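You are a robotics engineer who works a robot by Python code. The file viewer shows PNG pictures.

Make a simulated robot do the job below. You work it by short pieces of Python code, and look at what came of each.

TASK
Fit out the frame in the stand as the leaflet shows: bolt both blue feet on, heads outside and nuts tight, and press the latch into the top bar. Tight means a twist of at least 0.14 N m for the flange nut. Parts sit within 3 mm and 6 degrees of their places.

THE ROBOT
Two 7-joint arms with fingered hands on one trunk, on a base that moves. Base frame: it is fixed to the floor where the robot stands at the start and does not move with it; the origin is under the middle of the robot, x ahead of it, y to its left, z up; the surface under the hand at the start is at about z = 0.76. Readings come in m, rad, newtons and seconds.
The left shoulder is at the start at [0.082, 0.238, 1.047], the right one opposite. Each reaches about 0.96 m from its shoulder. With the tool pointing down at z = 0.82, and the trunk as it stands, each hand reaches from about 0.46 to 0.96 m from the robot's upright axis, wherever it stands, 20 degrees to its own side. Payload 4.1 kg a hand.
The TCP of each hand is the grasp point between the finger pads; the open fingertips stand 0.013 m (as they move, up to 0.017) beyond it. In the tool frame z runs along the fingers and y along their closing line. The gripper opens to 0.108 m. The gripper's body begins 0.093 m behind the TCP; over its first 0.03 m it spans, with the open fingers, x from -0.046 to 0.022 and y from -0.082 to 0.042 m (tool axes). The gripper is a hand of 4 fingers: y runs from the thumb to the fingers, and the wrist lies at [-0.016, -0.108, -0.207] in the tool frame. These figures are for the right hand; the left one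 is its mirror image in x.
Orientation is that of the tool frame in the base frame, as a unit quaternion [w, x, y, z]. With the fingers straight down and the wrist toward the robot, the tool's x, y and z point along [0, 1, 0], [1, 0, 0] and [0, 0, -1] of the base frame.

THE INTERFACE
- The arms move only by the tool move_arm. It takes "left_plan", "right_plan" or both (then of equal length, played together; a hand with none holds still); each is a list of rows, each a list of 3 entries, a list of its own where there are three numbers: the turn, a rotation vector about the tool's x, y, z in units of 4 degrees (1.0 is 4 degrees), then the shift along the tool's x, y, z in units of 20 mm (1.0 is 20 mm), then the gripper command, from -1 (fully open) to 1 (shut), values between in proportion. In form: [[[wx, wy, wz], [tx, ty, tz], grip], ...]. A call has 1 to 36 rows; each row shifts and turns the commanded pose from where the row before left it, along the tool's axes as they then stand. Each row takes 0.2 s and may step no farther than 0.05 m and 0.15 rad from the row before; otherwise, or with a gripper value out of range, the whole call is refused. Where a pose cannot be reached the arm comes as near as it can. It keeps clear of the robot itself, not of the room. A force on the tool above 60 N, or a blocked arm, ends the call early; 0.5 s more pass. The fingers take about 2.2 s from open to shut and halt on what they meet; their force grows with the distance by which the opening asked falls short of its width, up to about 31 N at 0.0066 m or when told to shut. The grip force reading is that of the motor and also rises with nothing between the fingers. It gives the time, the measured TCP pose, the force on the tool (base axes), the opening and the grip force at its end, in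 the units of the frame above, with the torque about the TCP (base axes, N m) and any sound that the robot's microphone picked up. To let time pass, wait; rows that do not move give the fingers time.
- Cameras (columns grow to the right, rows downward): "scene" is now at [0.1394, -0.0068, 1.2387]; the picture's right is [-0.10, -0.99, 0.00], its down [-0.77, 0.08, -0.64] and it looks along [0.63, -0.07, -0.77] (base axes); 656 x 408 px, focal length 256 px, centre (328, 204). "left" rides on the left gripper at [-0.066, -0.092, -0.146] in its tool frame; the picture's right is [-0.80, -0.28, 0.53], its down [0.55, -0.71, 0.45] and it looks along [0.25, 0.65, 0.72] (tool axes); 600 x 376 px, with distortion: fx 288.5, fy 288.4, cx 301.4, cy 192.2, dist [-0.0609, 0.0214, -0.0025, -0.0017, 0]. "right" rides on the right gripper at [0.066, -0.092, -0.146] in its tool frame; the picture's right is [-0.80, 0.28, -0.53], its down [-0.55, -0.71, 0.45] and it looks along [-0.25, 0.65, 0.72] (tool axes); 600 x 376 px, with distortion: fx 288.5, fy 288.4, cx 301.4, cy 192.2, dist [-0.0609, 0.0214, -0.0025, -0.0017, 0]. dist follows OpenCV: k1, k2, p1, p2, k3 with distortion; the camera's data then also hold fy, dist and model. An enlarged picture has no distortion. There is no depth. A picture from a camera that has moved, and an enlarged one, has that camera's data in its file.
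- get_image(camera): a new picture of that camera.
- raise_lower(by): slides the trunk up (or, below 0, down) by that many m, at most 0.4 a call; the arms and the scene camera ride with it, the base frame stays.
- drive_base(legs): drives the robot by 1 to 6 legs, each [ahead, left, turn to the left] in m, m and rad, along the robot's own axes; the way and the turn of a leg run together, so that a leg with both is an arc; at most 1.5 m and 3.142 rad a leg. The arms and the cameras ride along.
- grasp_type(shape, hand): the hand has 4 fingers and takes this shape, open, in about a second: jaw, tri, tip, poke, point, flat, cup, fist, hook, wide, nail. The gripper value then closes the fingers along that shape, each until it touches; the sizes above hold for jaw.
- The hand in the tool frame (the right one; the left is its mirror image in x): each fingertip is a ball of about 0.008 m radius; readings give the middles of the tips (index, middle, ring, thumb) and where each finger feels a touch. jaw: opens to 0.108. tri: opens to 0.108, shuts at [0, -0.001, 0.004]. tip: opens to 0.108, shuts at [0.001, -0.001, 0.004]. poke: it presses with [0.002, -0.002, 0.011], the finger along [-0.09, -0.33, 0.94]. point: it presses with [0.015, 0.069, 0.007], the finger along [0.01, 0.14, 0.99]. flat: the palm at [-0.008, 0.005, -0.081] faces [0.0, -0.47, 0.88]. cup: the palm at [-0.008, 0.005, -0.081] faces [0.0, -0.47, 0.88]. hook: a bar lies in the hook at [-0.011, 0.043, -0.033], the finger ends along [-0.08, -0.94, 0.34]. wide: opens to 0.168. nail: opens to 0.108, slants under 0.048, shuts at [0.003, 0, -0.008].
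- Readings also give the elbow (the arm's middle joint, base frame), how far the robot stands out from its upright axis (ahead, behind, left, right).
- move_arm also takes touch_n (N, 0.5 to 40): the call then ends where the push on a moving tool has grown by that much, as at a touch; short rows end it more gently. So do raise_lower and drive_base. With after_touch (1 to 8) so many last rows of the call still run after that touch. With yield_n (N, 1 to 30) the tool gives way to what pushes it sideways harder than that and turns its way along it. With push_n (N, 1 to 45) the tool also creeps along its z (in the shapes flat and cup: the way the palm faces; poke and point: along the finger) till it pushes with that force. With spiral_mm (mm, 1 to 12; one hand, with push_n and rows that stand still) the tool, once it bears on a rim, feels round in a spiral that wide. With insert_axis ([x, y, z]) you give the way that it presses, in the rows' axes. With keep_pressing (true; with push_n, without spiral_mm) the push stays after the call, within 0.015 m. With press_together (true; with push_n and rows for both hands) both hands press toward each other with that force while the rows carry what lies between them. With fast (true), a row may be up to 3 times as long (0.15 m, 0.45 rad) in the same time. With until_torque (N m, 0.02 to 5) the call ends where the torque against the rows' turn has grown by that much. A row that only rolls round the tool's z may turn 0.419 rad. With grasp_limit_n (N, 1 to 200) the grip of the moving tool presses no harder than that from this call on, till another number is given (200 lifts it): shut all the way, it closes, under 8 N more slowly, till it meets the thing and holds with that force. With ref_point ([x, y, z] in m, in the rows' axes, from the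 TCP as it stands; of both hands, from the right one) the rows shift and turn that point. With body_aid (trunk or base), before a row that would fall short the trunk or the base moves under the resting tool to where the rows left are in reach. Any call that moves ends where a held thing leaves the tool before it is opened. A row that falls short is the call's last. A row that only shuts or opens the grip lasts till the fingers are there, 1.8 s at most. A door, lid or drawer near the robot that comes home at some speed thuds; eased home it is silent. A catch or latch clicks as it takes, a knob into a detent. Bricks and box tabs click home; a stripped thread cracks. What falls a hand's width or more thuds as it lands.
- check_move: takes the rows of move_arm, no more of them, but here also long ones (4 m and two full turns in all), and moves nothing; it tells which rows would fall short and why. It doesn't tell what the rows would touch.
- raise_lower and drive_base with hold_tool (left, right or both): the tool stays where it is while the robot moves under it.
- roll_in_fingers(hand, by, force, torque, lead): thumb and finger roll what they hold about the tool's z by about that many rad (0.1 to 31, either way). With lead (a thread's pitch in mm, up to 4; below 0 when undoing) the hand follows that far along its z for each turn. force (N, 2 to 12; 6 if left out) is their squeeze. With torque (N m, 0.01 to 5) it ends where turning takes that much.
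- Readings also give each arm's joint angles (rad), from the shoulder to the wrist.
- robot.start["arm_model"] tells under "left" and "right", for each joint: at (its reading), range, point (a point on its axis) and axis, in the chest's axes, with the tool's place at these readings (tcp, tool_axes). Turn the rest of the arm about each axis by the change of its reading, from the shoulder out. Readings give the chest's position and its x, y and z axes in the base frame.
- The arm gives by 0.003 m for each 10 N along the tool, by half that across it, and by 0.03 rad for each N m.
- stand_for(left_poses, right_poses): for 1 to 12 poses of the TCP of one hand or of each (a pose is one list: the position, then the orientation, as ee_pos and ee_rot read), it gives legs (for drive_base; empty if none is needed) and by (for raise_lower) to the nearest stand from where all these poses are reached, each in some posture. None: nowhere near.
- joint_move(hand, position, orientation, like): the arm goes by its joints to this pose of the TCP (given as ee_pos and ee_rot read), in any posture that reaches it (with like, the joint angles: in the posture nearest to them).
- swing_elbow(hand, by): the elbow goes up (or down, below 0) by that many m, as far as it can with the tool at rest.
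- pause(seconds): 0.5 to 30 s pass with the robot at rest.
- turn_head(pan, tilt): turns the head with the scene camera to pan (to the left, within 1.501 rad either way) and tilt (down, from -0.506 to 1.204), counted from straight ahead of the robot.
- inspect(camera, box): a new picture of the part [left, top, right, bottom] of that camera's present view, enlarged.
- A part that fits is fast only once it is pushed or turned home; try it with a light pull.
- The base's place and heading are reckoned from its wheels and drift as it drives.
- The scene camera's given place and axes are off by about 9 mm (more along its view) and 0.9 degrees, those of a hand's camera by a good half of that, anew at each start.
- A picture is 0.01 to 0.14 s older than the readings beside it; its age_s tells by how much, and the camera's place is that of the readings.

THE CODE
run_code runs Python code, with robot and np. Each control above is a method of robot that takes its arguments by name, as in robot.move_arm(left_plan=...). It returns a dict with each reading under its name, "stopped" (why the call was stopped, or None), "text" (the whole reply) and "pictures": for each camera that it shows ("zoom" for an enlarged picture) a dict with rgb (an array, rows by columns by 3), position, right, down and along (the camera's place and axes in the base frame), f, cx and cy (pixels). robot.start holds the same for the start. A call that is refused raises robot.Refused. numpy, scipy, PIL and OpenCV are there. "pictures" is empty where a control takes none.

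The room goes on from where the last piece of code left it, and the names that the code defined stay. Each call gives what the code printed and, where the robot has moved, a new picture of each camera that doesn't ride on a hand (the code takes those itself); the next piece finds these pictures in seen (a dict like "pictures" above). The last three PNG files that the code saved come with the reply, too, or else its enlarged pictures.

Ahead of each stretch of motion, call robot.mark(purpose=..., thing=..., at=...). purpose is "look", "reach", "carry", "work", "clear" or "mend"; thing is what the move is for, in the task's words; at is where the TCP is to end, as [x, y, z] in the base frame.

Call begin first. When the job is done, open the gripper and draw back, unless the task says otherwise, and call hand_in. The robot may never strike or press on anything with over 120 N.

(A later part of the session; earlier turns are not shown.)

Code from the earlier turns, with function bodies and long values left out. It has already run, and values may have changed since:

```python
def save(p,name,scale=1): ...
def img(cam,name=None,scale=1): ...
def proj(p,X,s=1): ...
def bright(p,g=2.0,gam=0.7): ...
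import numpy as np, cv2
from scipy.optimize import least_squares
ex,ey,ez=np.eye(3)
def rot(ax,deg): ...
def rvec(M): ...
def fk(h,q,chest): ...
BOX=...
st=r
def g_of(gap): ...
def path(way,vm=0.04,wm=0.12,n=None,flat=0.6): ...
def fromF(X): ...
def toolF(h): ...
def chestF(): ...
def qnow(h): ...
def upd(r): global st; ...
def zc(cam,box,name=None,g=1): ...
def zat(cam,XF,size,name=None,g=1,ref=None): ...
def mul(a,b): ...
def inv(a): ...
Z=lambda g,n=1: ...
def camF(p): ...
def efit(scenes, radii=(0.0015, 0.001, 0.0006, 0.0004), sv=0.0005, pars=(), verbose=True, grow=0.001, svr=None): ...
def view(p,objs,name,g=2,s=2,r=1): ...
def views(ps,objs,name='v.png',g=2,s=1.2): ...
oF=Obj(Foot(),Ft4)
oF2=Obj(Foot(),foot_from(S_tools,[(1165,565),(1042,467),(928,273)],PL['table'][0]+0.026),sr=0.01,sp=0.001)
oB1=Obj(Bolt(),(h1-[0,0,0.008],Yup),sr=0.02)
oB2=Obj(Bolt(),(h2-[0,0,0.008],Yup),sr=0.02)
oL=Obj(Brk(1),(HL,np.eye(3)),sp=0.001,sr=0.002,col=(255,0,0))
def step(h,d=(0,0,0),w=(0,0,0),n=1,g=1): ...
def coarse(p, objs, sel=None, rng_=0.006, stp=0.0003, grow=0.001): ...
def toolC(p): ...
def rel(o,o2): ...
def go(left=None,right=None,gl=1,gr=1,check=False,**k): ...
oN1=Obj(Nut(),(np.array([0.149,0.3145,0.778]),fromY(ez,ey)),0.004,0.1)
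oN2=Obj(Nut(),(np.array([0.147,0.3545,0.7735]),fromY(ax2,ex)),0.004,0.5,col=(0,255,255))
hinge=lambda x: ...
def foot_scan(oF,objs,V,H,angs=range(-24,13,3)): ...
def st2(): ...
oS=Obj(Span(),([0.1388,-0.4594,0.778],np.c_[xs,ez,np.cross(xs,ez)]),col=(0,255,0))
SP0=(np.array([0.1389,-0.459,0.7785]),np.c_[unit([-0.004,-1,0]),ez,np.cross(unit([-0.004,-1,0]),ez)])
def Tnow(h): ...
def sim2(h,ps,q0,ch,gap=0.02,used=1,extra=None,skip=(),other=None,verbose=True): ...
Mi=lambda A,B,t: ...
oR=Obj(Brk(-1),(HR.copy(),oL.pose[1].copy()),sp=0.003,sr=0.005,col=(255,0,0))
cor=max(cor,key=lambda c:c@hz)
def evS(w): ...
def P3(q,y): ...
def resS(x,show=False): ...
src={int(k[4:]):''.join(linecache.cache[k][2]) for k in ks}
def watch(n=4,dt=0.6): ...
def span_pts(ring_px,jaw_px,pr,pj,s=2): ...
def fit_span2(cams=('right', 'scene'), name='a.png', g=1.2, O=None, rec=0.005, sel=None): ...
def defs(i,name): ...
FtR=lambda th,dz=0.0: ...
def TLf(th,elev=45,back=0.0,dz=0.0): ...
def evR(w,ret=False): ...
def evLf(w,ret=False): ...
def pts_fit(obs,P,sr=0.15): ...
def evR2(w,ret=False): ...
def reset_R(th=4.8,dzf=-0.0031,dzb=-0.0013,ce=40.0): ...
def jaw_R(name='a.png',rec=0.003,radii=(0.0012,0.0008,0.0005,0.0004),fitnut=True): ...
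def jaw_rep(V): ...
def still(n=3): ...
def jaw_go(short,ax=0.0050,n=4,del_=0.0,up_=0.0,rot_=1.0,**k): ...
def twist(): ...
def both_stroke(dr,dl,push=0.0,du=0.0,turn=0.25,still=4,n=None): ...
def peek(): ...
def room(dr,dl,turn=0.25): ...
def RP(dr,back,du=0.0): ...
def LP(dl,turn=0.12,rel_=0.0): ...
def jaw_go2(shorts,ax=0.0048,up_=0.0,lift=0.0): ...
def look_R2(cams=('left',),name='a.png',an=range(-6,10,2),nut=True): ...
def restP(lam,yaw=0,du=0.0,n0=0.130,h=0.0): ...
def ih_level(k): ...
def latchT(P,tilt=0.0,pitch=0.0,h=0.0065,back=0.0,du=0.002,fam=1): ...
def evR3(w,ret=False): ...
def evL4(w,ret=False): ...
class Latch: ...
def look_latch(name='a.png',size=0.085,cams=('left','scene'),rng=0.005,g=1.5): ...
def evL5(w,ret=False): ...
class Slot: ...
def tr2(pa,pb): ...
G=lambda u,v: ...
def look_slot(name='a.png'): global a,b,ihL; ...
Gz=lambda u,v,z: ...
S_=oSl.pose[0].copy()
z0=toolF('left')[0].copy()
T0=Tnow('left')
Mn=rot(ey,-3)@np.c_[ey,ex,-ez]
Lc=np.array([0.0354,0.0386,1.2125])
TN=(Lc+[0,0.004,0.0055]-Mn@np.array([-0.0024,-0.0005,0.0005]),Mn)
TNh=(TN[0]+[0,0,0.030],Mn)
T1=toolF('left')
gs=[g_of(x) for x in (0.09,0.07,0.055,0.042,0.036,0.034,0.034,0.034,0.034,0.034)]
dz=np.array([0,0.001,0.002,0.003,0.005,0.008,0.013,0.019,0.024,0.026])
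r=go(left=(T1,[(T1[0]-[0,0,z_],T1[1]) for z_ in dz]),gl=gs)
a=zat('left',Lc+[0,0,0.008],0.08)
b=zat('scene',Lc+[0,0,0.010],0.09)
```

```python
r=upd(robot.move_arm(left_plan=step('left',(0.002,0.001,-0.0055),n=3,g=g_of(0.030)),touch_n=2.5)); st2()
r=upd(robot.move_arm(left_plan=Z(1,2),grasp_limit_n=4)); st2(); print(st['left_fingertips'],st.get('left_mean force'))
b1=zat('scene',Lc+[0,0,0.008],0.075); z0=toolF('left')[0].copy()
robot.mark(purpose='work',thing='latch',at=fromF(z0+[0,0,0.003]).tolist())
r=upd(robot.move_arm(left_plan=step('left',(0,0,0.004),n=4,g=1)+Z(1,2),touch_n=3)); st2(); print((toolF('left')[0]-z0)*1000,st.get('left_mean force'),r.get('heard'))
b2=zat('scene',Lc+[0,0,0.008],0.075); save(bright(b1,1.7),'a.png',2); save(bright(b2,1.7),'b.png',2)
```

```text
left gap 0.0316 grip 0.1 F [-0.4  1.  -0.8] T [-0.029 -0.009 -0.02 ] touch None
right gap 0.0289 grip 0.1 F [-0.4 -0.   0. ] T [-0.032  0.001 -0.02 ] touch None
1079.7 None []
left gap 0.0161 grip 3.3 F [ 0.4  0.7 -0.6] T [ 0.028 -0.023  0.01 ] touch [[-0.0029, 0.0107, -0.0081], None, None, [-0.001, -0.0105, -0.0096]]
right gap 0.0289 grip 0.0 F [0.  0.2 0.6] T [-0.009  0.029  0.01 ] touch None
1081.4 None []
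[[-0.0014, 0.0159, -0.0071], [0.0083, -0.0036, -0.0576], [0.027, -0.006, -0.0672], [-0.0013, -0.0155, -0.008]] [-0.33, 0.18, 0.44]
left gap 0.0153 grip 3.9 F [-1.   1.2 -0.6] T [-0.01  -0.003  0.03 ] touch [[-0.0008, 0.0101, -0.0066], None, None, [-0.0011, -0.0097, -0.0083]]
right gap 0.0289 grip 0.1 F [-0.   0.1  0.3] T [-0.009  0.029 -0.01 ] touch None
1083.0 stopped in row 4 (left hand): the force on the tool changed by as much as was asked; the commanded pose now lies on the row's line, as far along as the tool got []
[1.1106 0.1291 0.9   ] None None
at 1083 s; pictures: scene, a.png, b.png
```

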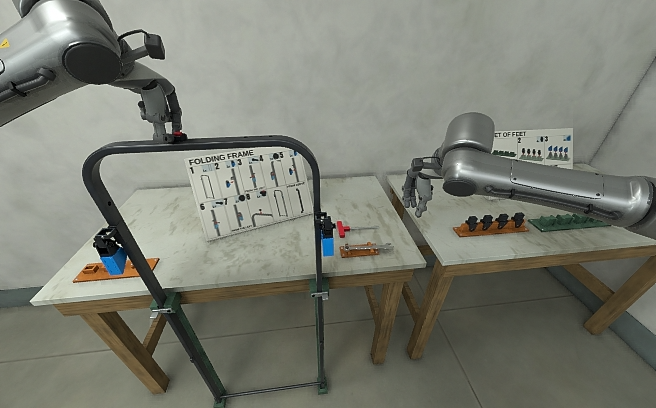

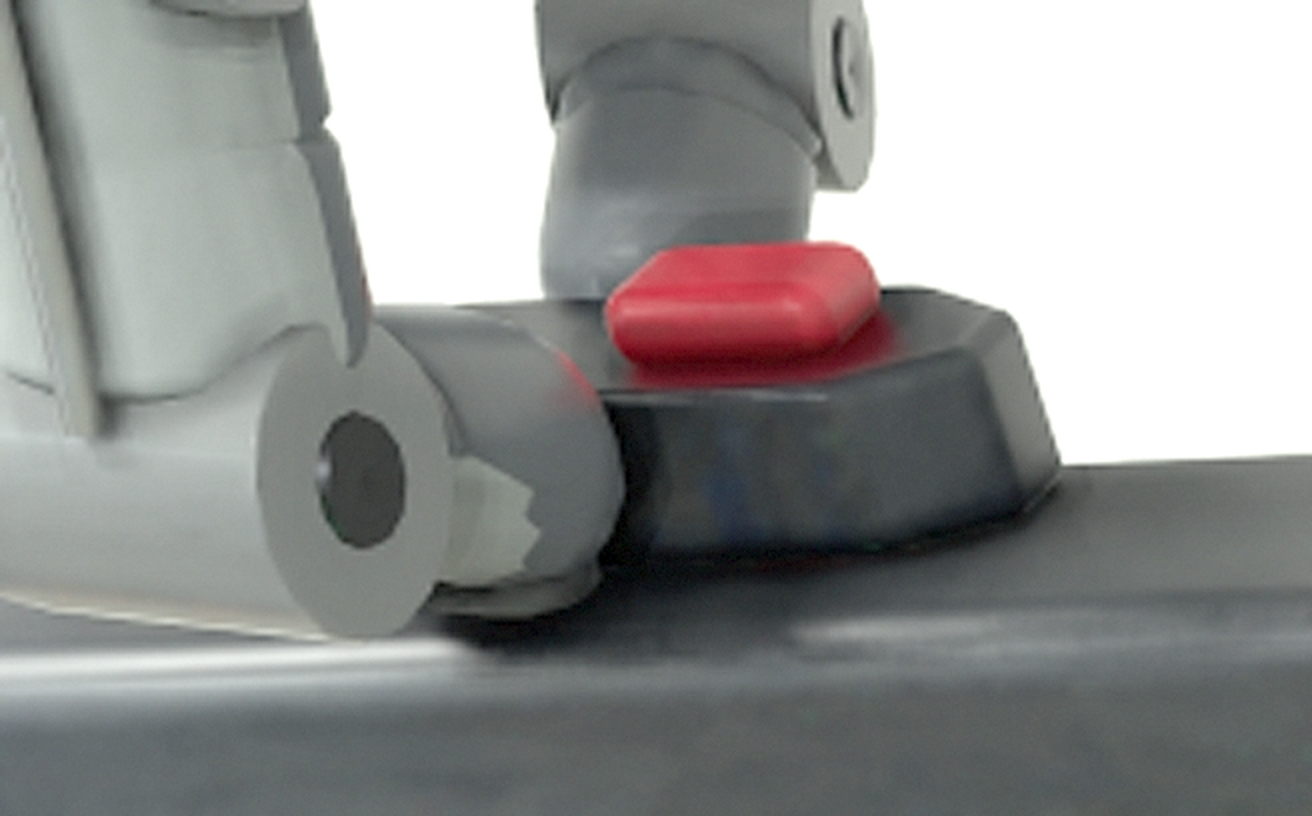

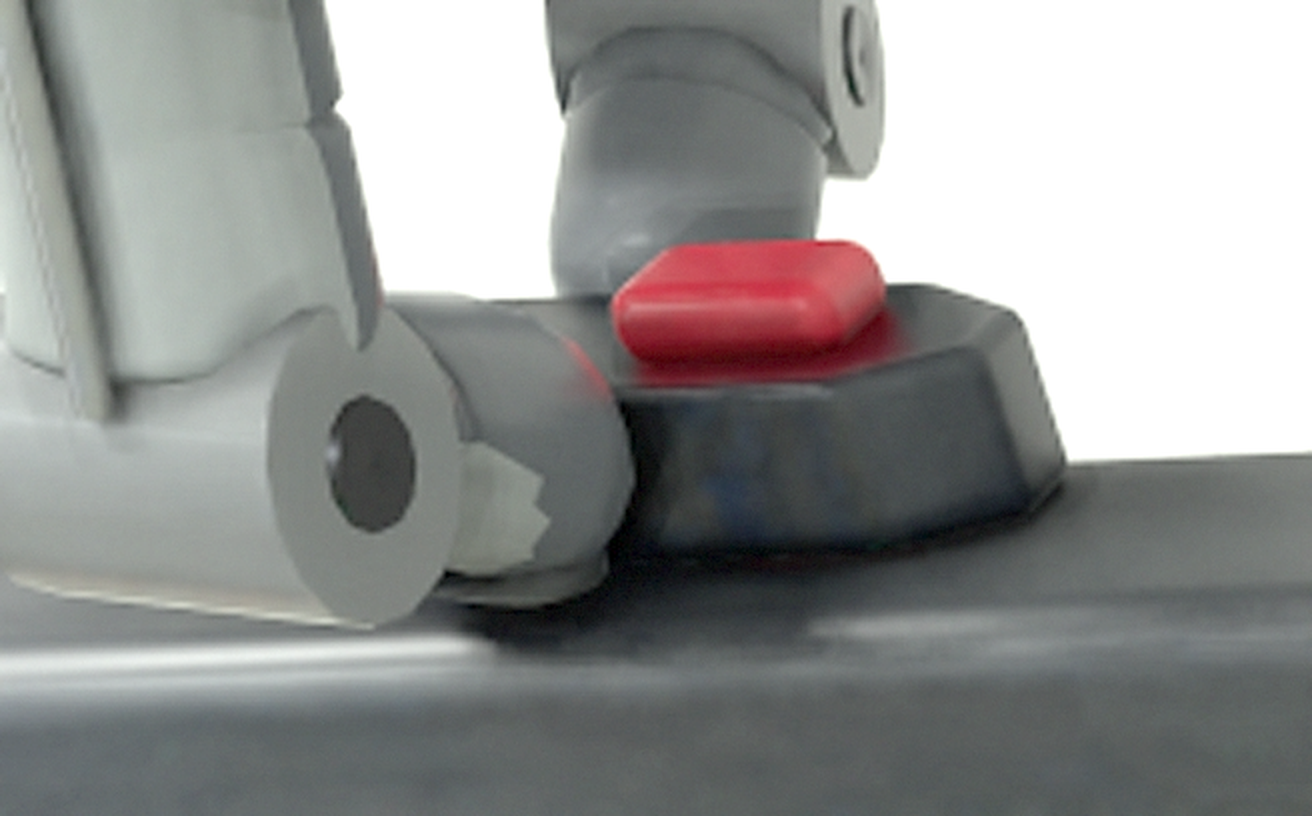

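```python
T0=toolF('left'); ch=chestF(); BOX['latch']=([0.025,0.018,1.212],[0.046,0.057,1.228])
TLe=(np.array([-0.06,0.20,1.29]),rot(ey,-20)@T0[1]); wl=[(T0[0]+[0,0,0.002],T0[1]),(T0[0]+[0,0.004,0.04],T0[1]),(np.array([0.0,0.11,1.29]),Mi(T0[1],TLe[1],0.5)),TLe]
psL=[(T0[0]+[0,0,0.0005],T0[1]),(T0[0]+[0,0,0.001],T0[1])]+path(wl,n=10); n=len(psL)
gl=[g_of(x) for x in np.interp(np.arange(n),[0,1,3,n-1],[0.026,0.034,0.04,0.108])]
RL=sim2('left',psL,qnow('left'),ch,np.interp(np.arange(n),[0,1,3,n-1],[0.026,0.034,0.04,0.108]),1,None,()); print([round(float(r['ch'][0]),3) for r in RL],[round(float(r['m']),2) for r in RL])
TR0=toolF('right'); psR=path([TR0,(TR0[0]+[-0.03,-0.03,0],TR0[1])],n=n); RR=sim2('right',psR,qnow('right'),ch,0.108,2,None,())
assert min(r['m'] for r in RL+RR)>0.15 and min(r['ca'][0] for r in RL+RR)>0.06
robot.mark(purpose='clear',thing='latch',at=fromF(TLe[0]).tolist())
r=go(left=(T0,psL),right=(TR0,psR),gl=gl,gr=[g_of(x) for x in np.linspace(0.035,0.108,n)],check=True); st2(); print(r.get('heard'))
b=zat('scene',Lc+[0,0,0.006],0.09); save(bright(b,1.7),'a.png',2)
```

```text
left n 12 err 0.0001 margin 0.28 arm (0.123, 'latch', 0) hand (-0.013, 'bar', 0) obj (9.0, '', 0) body 0.285 mutual 9.000 maxdq 0.11 q end [ 1.02  1.78 -0.38  2.23  1.35 -1.21  0.94]
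[-0.013, -0.01, -0.0, 0.017, 0.035, 0.054, 0.069, 0.072, 0.075, 0.079, 0.082, 0.085] [0.32, 0.32, 0.3, 0.28, 0.28, 0.31, 0.36, 0.41, 0.36, 0.32, 0.29, 0.28]
right n 12 err 0.0000 margin 0.33 arm (0.225, 'legR', 0) hand (0.167, 'legR', 0) obj (9.0, '', 0) body 0.364 mutual 9.000 maxdq 0.01 q end [ 1.09  1.4  -0.97  2.18  1.13 -1.27  1.09]
every row is in reach
left gap 0.1009 grip 0.1 F [-0.6  0.   0.7] T [ 0.003 -0.01  -0.03 ] touch None
right gap 0.1044 grip 0.0 F [-0.1 -0.   0.6] T [ 0.    0.   -0.02] touch None
1086.6 None []
None
at 1088 s; pictures: scene, a.png
```

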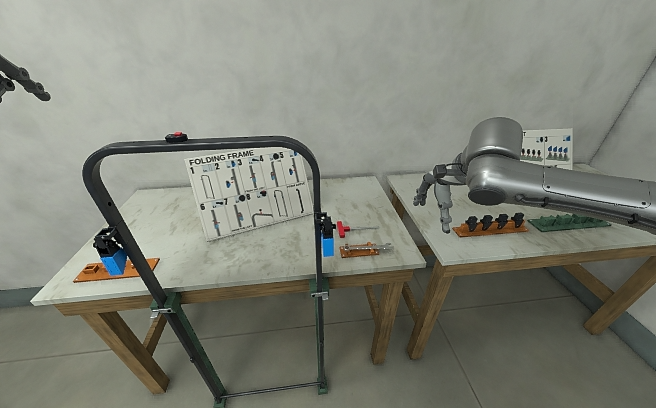

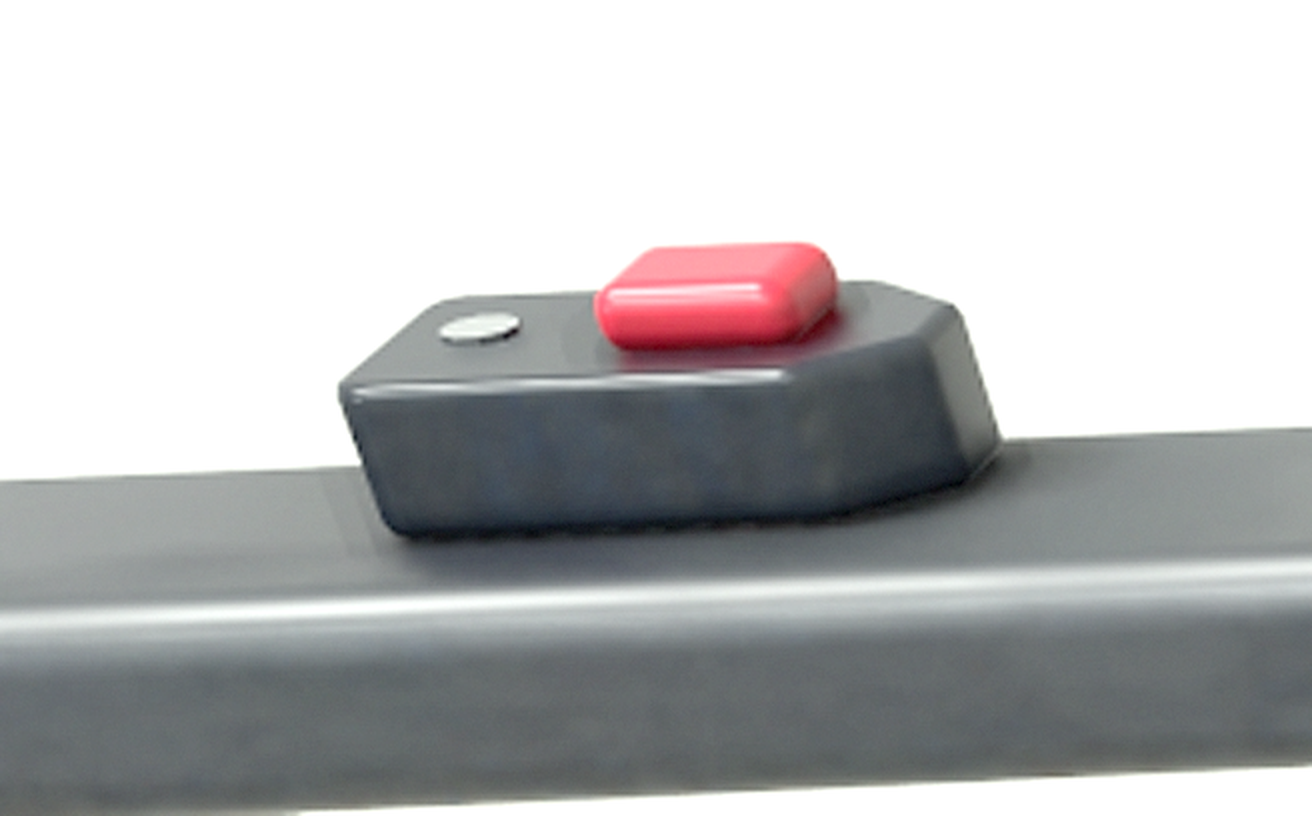

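```python
objs=[oR,oF2,oB2,oN2]; V=look_R2(cams=('scene',),name='a.png')
OL=[oL,oF,oB1,oN1]; oL.sp=0.00005; oL.sr=0.0005; VL=[zat('scene',oL.pose[0],0.09),zat('scene',oL.pose[0]+[0,0,-0.035],0.2)]
for p in VL: p['sv']=0.003; p['dv0']=np.zeros(3)
VL[0]['dv0'],sc=coarse(VL[0],OL,[oL],rng_=0.007); VL[1]['dv0']=VL[0]['dv0']; print(sc,VL[0]['dv0']); oF.sp=0.0015; oF.sr=0.05; foot_scan(oF,OL,VL[1:],oL.pose[0],angs=range(-6,10,2))
efit2([(VL,OL)],grow=-0.004,verbose=False); views(VL,OL,'b.png',g=1.9,s=1.1); print('left foot',rel(oF,oL),'head',((oB1.pose[0]-oL.pose[0])*1000).round(1),'nut',((oN1.pose[0]-oL.pose[0])*1000).round(1))
psn=zat('scene',np.array([0.16,-0.41,0.78]),0.3); x=-ey; oS.pose=(np.array([0.13,-0.487,0.778]),np.c_[x,ez,np.cross(x,ez)]); oS.sp=0.004; oS.sr=0.06; psn['sv']=0.0005; psn['dv0']=np.zeros(3)
d,sc=coarse(psn,[oS],[oS],rng_=0.008); oS.pose=(oS.pose[0]+d,oS.pose[1]); efit([([psn],[oS])],grow=-0.003,radii=(0.003,0.0015,0.0008),verbose=False); view(psn,[oS],'c.png',g=1.2,s=2)
print('spanner moved',((oS.pose[0]-SP0[0])*1000).round(0),np.degrees(np.linalg.norm(rvec(oS.pose[1]@SP0[1].T))).round(1))
```

```text
foot (array([-1.44,  0.88, -0.59]), array([0.04, 1.93, 0.09])) head [  0.44 -11.42  -1.48] nut [ 0.22 13.26 -1.07] corner elev 10.0 [[-1.8, -0.7, -0.2]]
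0.6975394137624489 [-0.0007 -0.001  -0.0009]
left foot (array([-0.01,  0.85, -2.06]), array([-0.49,  1.75, -0.06])) head [-0.2 12.6 -1.2] nut [ -0.1 -11.9  -1.5]
spanner moved [ -7. -31.   5.] 2.2
at 1098 s; pictures: a.png, b.png, c.png
```

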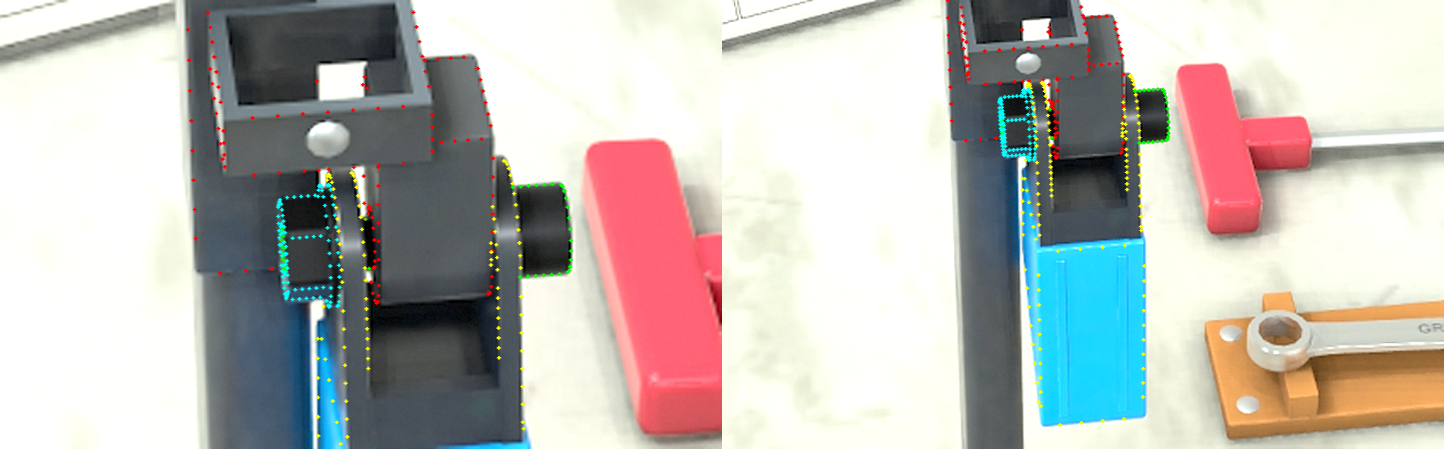

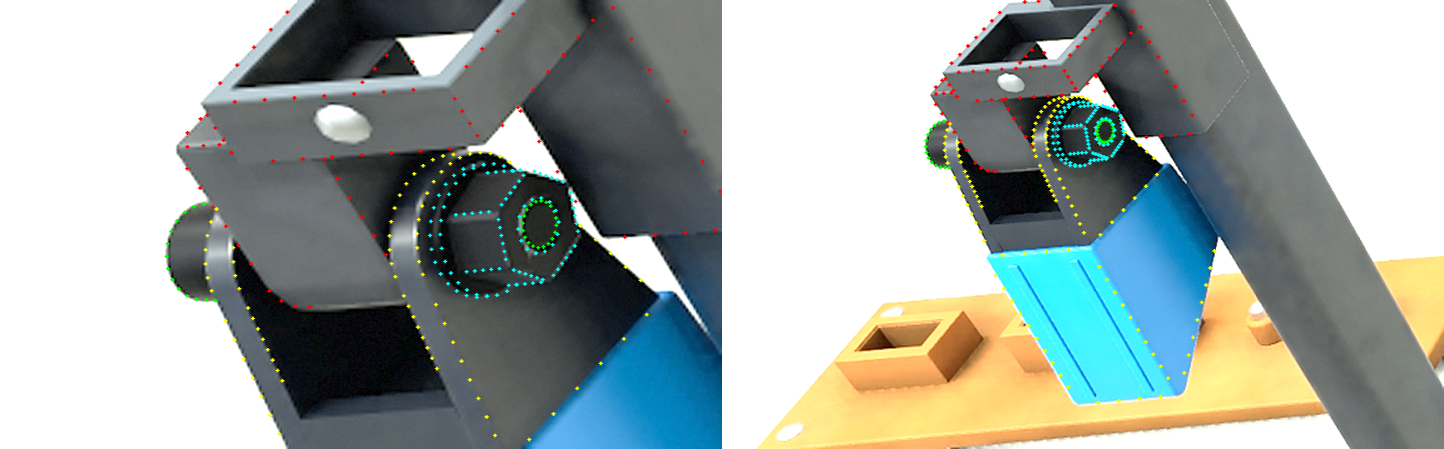

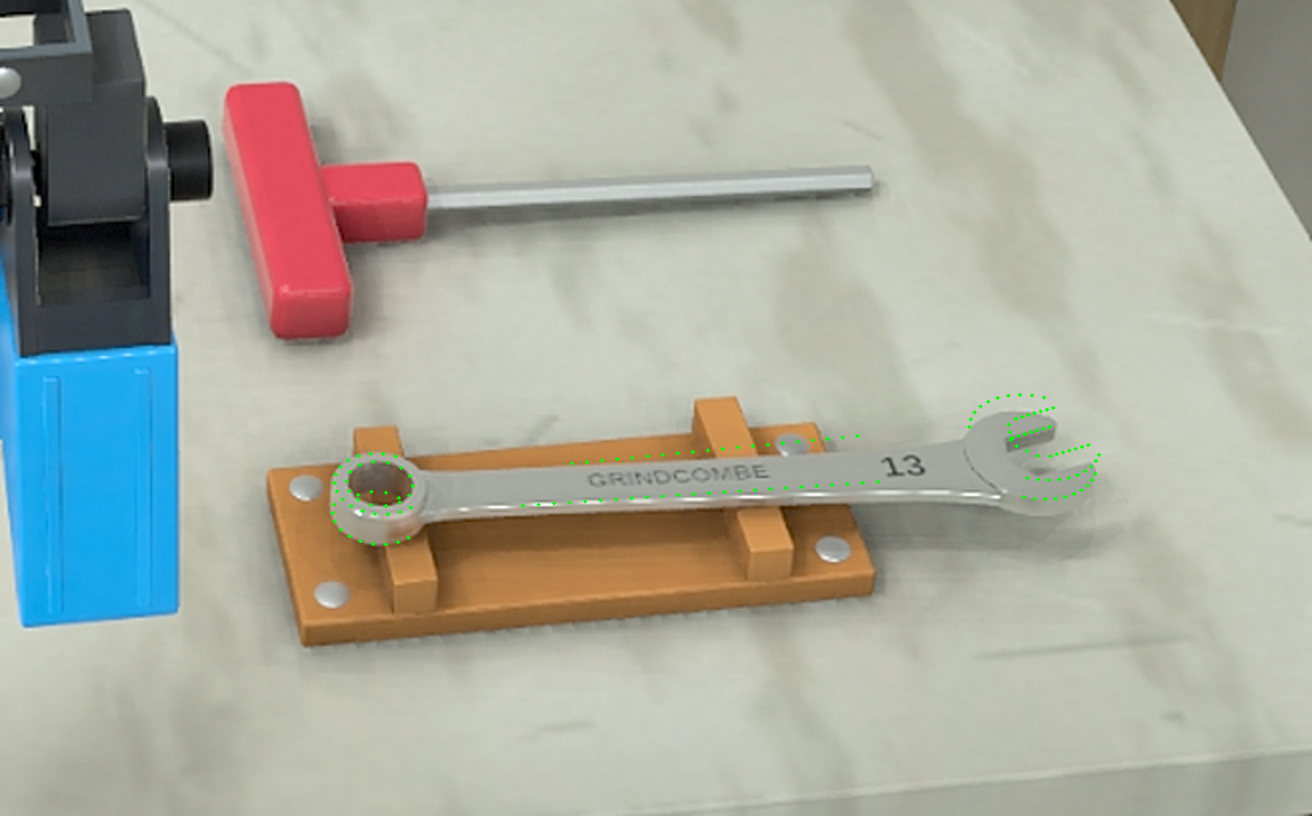

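```python
for k,H_ in (('right',oR.pose[0]),('left',oL.pose[0]),('left',oR.pose[0]),('right',oL.pose[0])):
    p=img(k); p['cam']=k; pc=cor(p); X=fromF(H_+[0,0,-0.03]); print(k,proj(pc,X).round(0),round(float((X-pc['position'])@pc['along']),3))
pr=img('right'); pl=img('left'); save(np.hstack([pl['rgb'],pr['rgb']]),'a.png',1.3)
```

```text
right [[-104.   31.]] 0.16
left [[408. 369.]] 0.391
left [[1016.  146.]] 0.258
right [[-13455104.  -7792066.]] 0.038
at 1102 s; pictures: a.png
```

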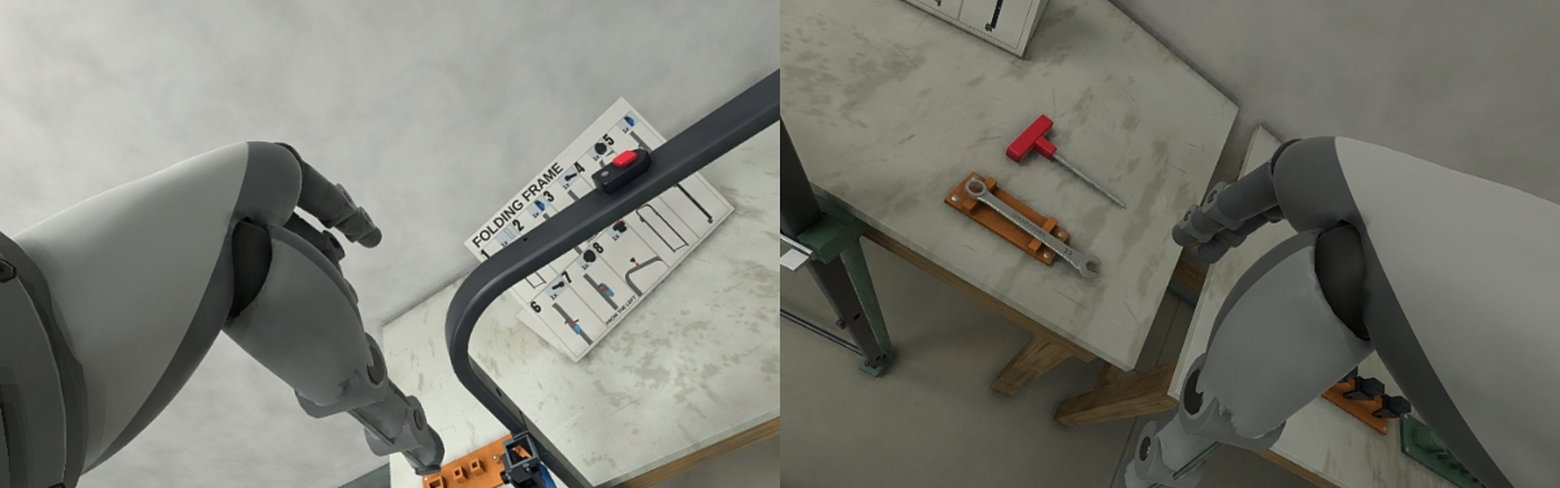

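```python
ch=chestF(); q0=qnow('right'); p=zc('right',[0,0,600,376]); Tc=toolC(p); pcF=camF(p); rel_pos=(pcF['position']-Tc[0])@Tc[1]; rel_ax=[pcF[k]@Tc[1] for k in ('right','down','along')]
def pix(T,X):
    d=(X-(T[0]+T[1]@rel_pos))@T[1]; z=d@rel_ax[2]; return np.array([300+288*(d@rel_ax[0])/z,190+288*(d@rel_ax[1])/z]),z
Xs=[oR.pose[0]+[0,0,0.025],oR.pose[0]+[-0.015,0,-0.085],oR.pose[0]+[0.02,0,-0.04]]
def cost(dq):
    x,Rt,_,_=fk('right',q0+dq,ch); T=(x,Rt); c=list(dq*np.array([2,2,2,2,1,1,1]))
    for X in Xs:
        uv,z=pix(T,X); c+=[0.05*hinge(25-uv[0]),0.05*hinge(uv[0]-215),0.05*hinge(25-uv[1]),0.05*hinge(uv[1]-350)]
    return np.array(c)
s=least_squares(cost,np.zeros(7)); x,Rt,_,_=fk('right',q0+s.x,ch); x0,R0,_,_=fk('right',q0,ch); TV=(Tc[0]+x-x0,Rt@R0.T@Tc[1]); print(s.x.round(2),TV[0].round(3),[pix(TV,X)[0].round(0) for X in Xs],(TV[0]+TV[1]@rel_pos).round(3),np.degrees(np.linalg.norm(rvec(TV[1]@Tc[1].T))))
psV=path([Tc,TV],vm=0.03,wm=0.1); RR=sim2('right',psV,q0,ch,0.108,2,None,())
```

```text
[ 0.02 -0.03  0.01  0.03  0.04  0.07 -0.01] [-0.017 -0.463  1.026] [array([21., 28.]), array([ 40., 153.]), array([70., 95.])] [-0.107 -0.424  1.174] 7.977737825146874
right n 3 err 0.0000 margin 0.30 arm (0.235, 'legR', 2) hand (0.165, 'footR', 2) obj (9.0, '', 0) body 0.356 mutual 9.000 maxdq 0.02 q end [ 1.09  1.36 -0.93  2.21  1.17 -1.21  1.08]
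at 1104 s; pictures: 2242_zoom.png
```

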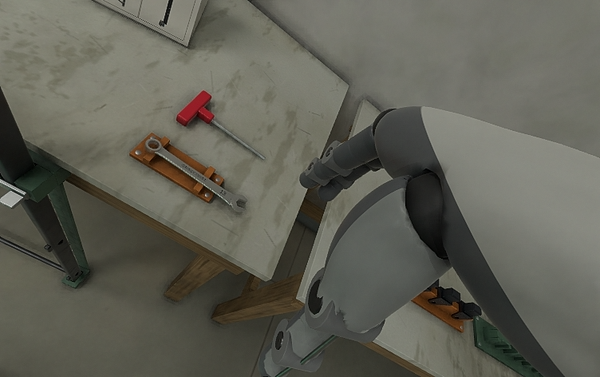

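```python
x,Rt,_,_=fk('right',q0+1.4*s.x,ch); TV=(Tc[0]+x-x0,Rt@R0.T@Tc[1]); print([pix(TV,X)[0].round(0) for X in Xs])
robot.mark(purpose='look',thing='right foot',at=fromF(TV[0]).tolist())
r=go(right=(Tc,path([Tc,TV],n=4)),gr=-1,check=True); st2()
objs=[oR,oF2,oB2,oN2]; oF2.sr=0.05; V=look_R2(cams=('scene','right'),name='a.png',nut=False)
def mid_off(oFt,oLg):
    P=mul(inv((oLg.pose[0],np.eye(3))),oFt.pose); return [(z_,((P[0]+P[1]@[0,0,z_]-[0,0,z_])*1000).round(1).tolist(),round(float(np.linalg.norm(P[0]+P[1]@[0,0,z_]-[0,0,z_])*1000),1)) for z_ in (0,-0.037,-0.08)]
print(mid_off(oF2,oR)); view(V[3],objs,'b.png',g=1.9,s=2)
```

```text
[array([73., 58.]), array([ 78., 168.]), array([108., 115.])]
every row is in reach
left gap 0.1009 grip 0.1 F [0.4 0.2 0.1] T [-0.015  0.016 -0.03 ] touch None
right gap 0.1044 grip 0.0 F [-0.8  0.4  0. ] T [ 0.003 -0.01  -0.02 ] touch None
1106.6 None []
foot (array([-0.14,  0.76, -0.91]), array([-0.15,  3.29, -0.15])) head [  0.2  -11.5   -1.36] nut [ 0.69 13.33 -1.38] corner elev 9.9 [[-0.5, -0.8, -1.3], [-1.1, -0.8, -1.1]]
[(0, [-0.1, 0.8, -0.9], 1.2), (-0.037, [-2.3, 0.7, -0.8], 2.5), (-0.08, [-4.7, 0.5, -0.8], 4.8)]
at 1111 s; pictures: scene, a.png, b.png
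```

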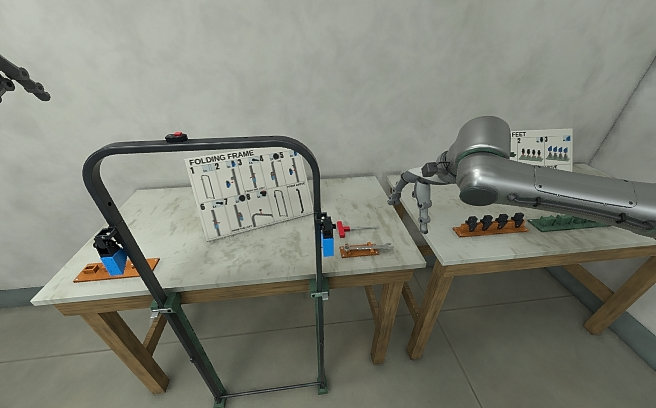

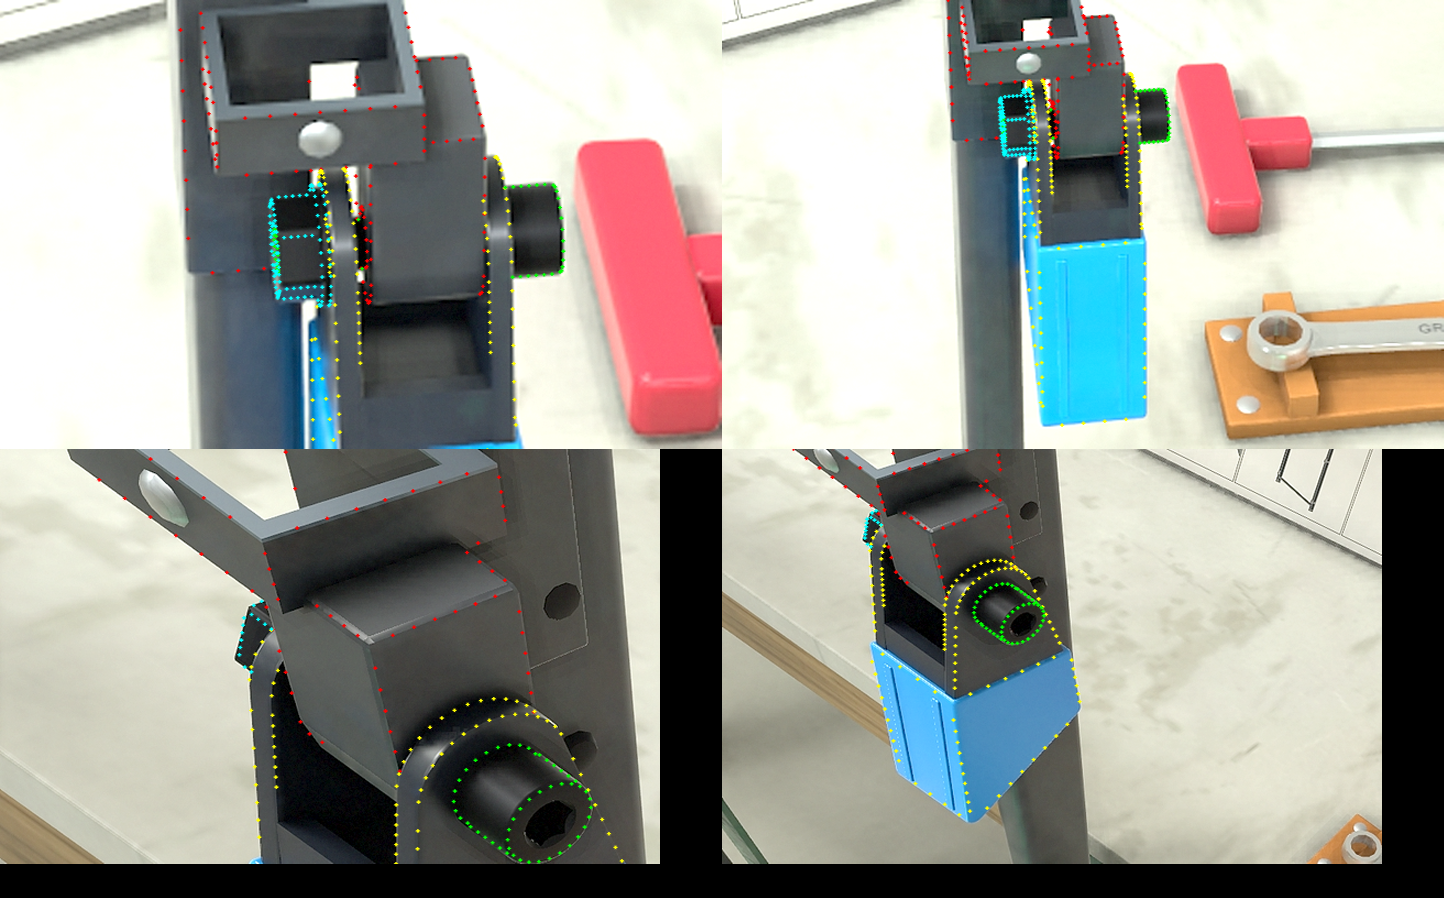

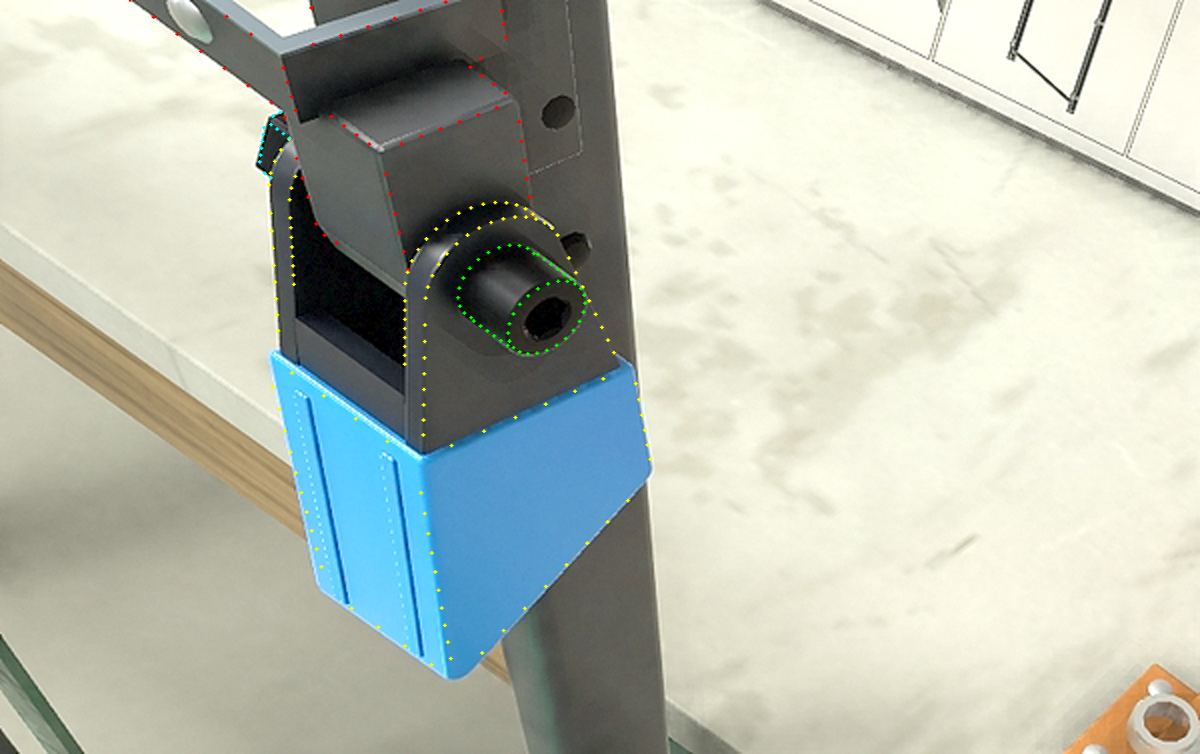

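Request:
hand_in()

```text
Handed in.
```

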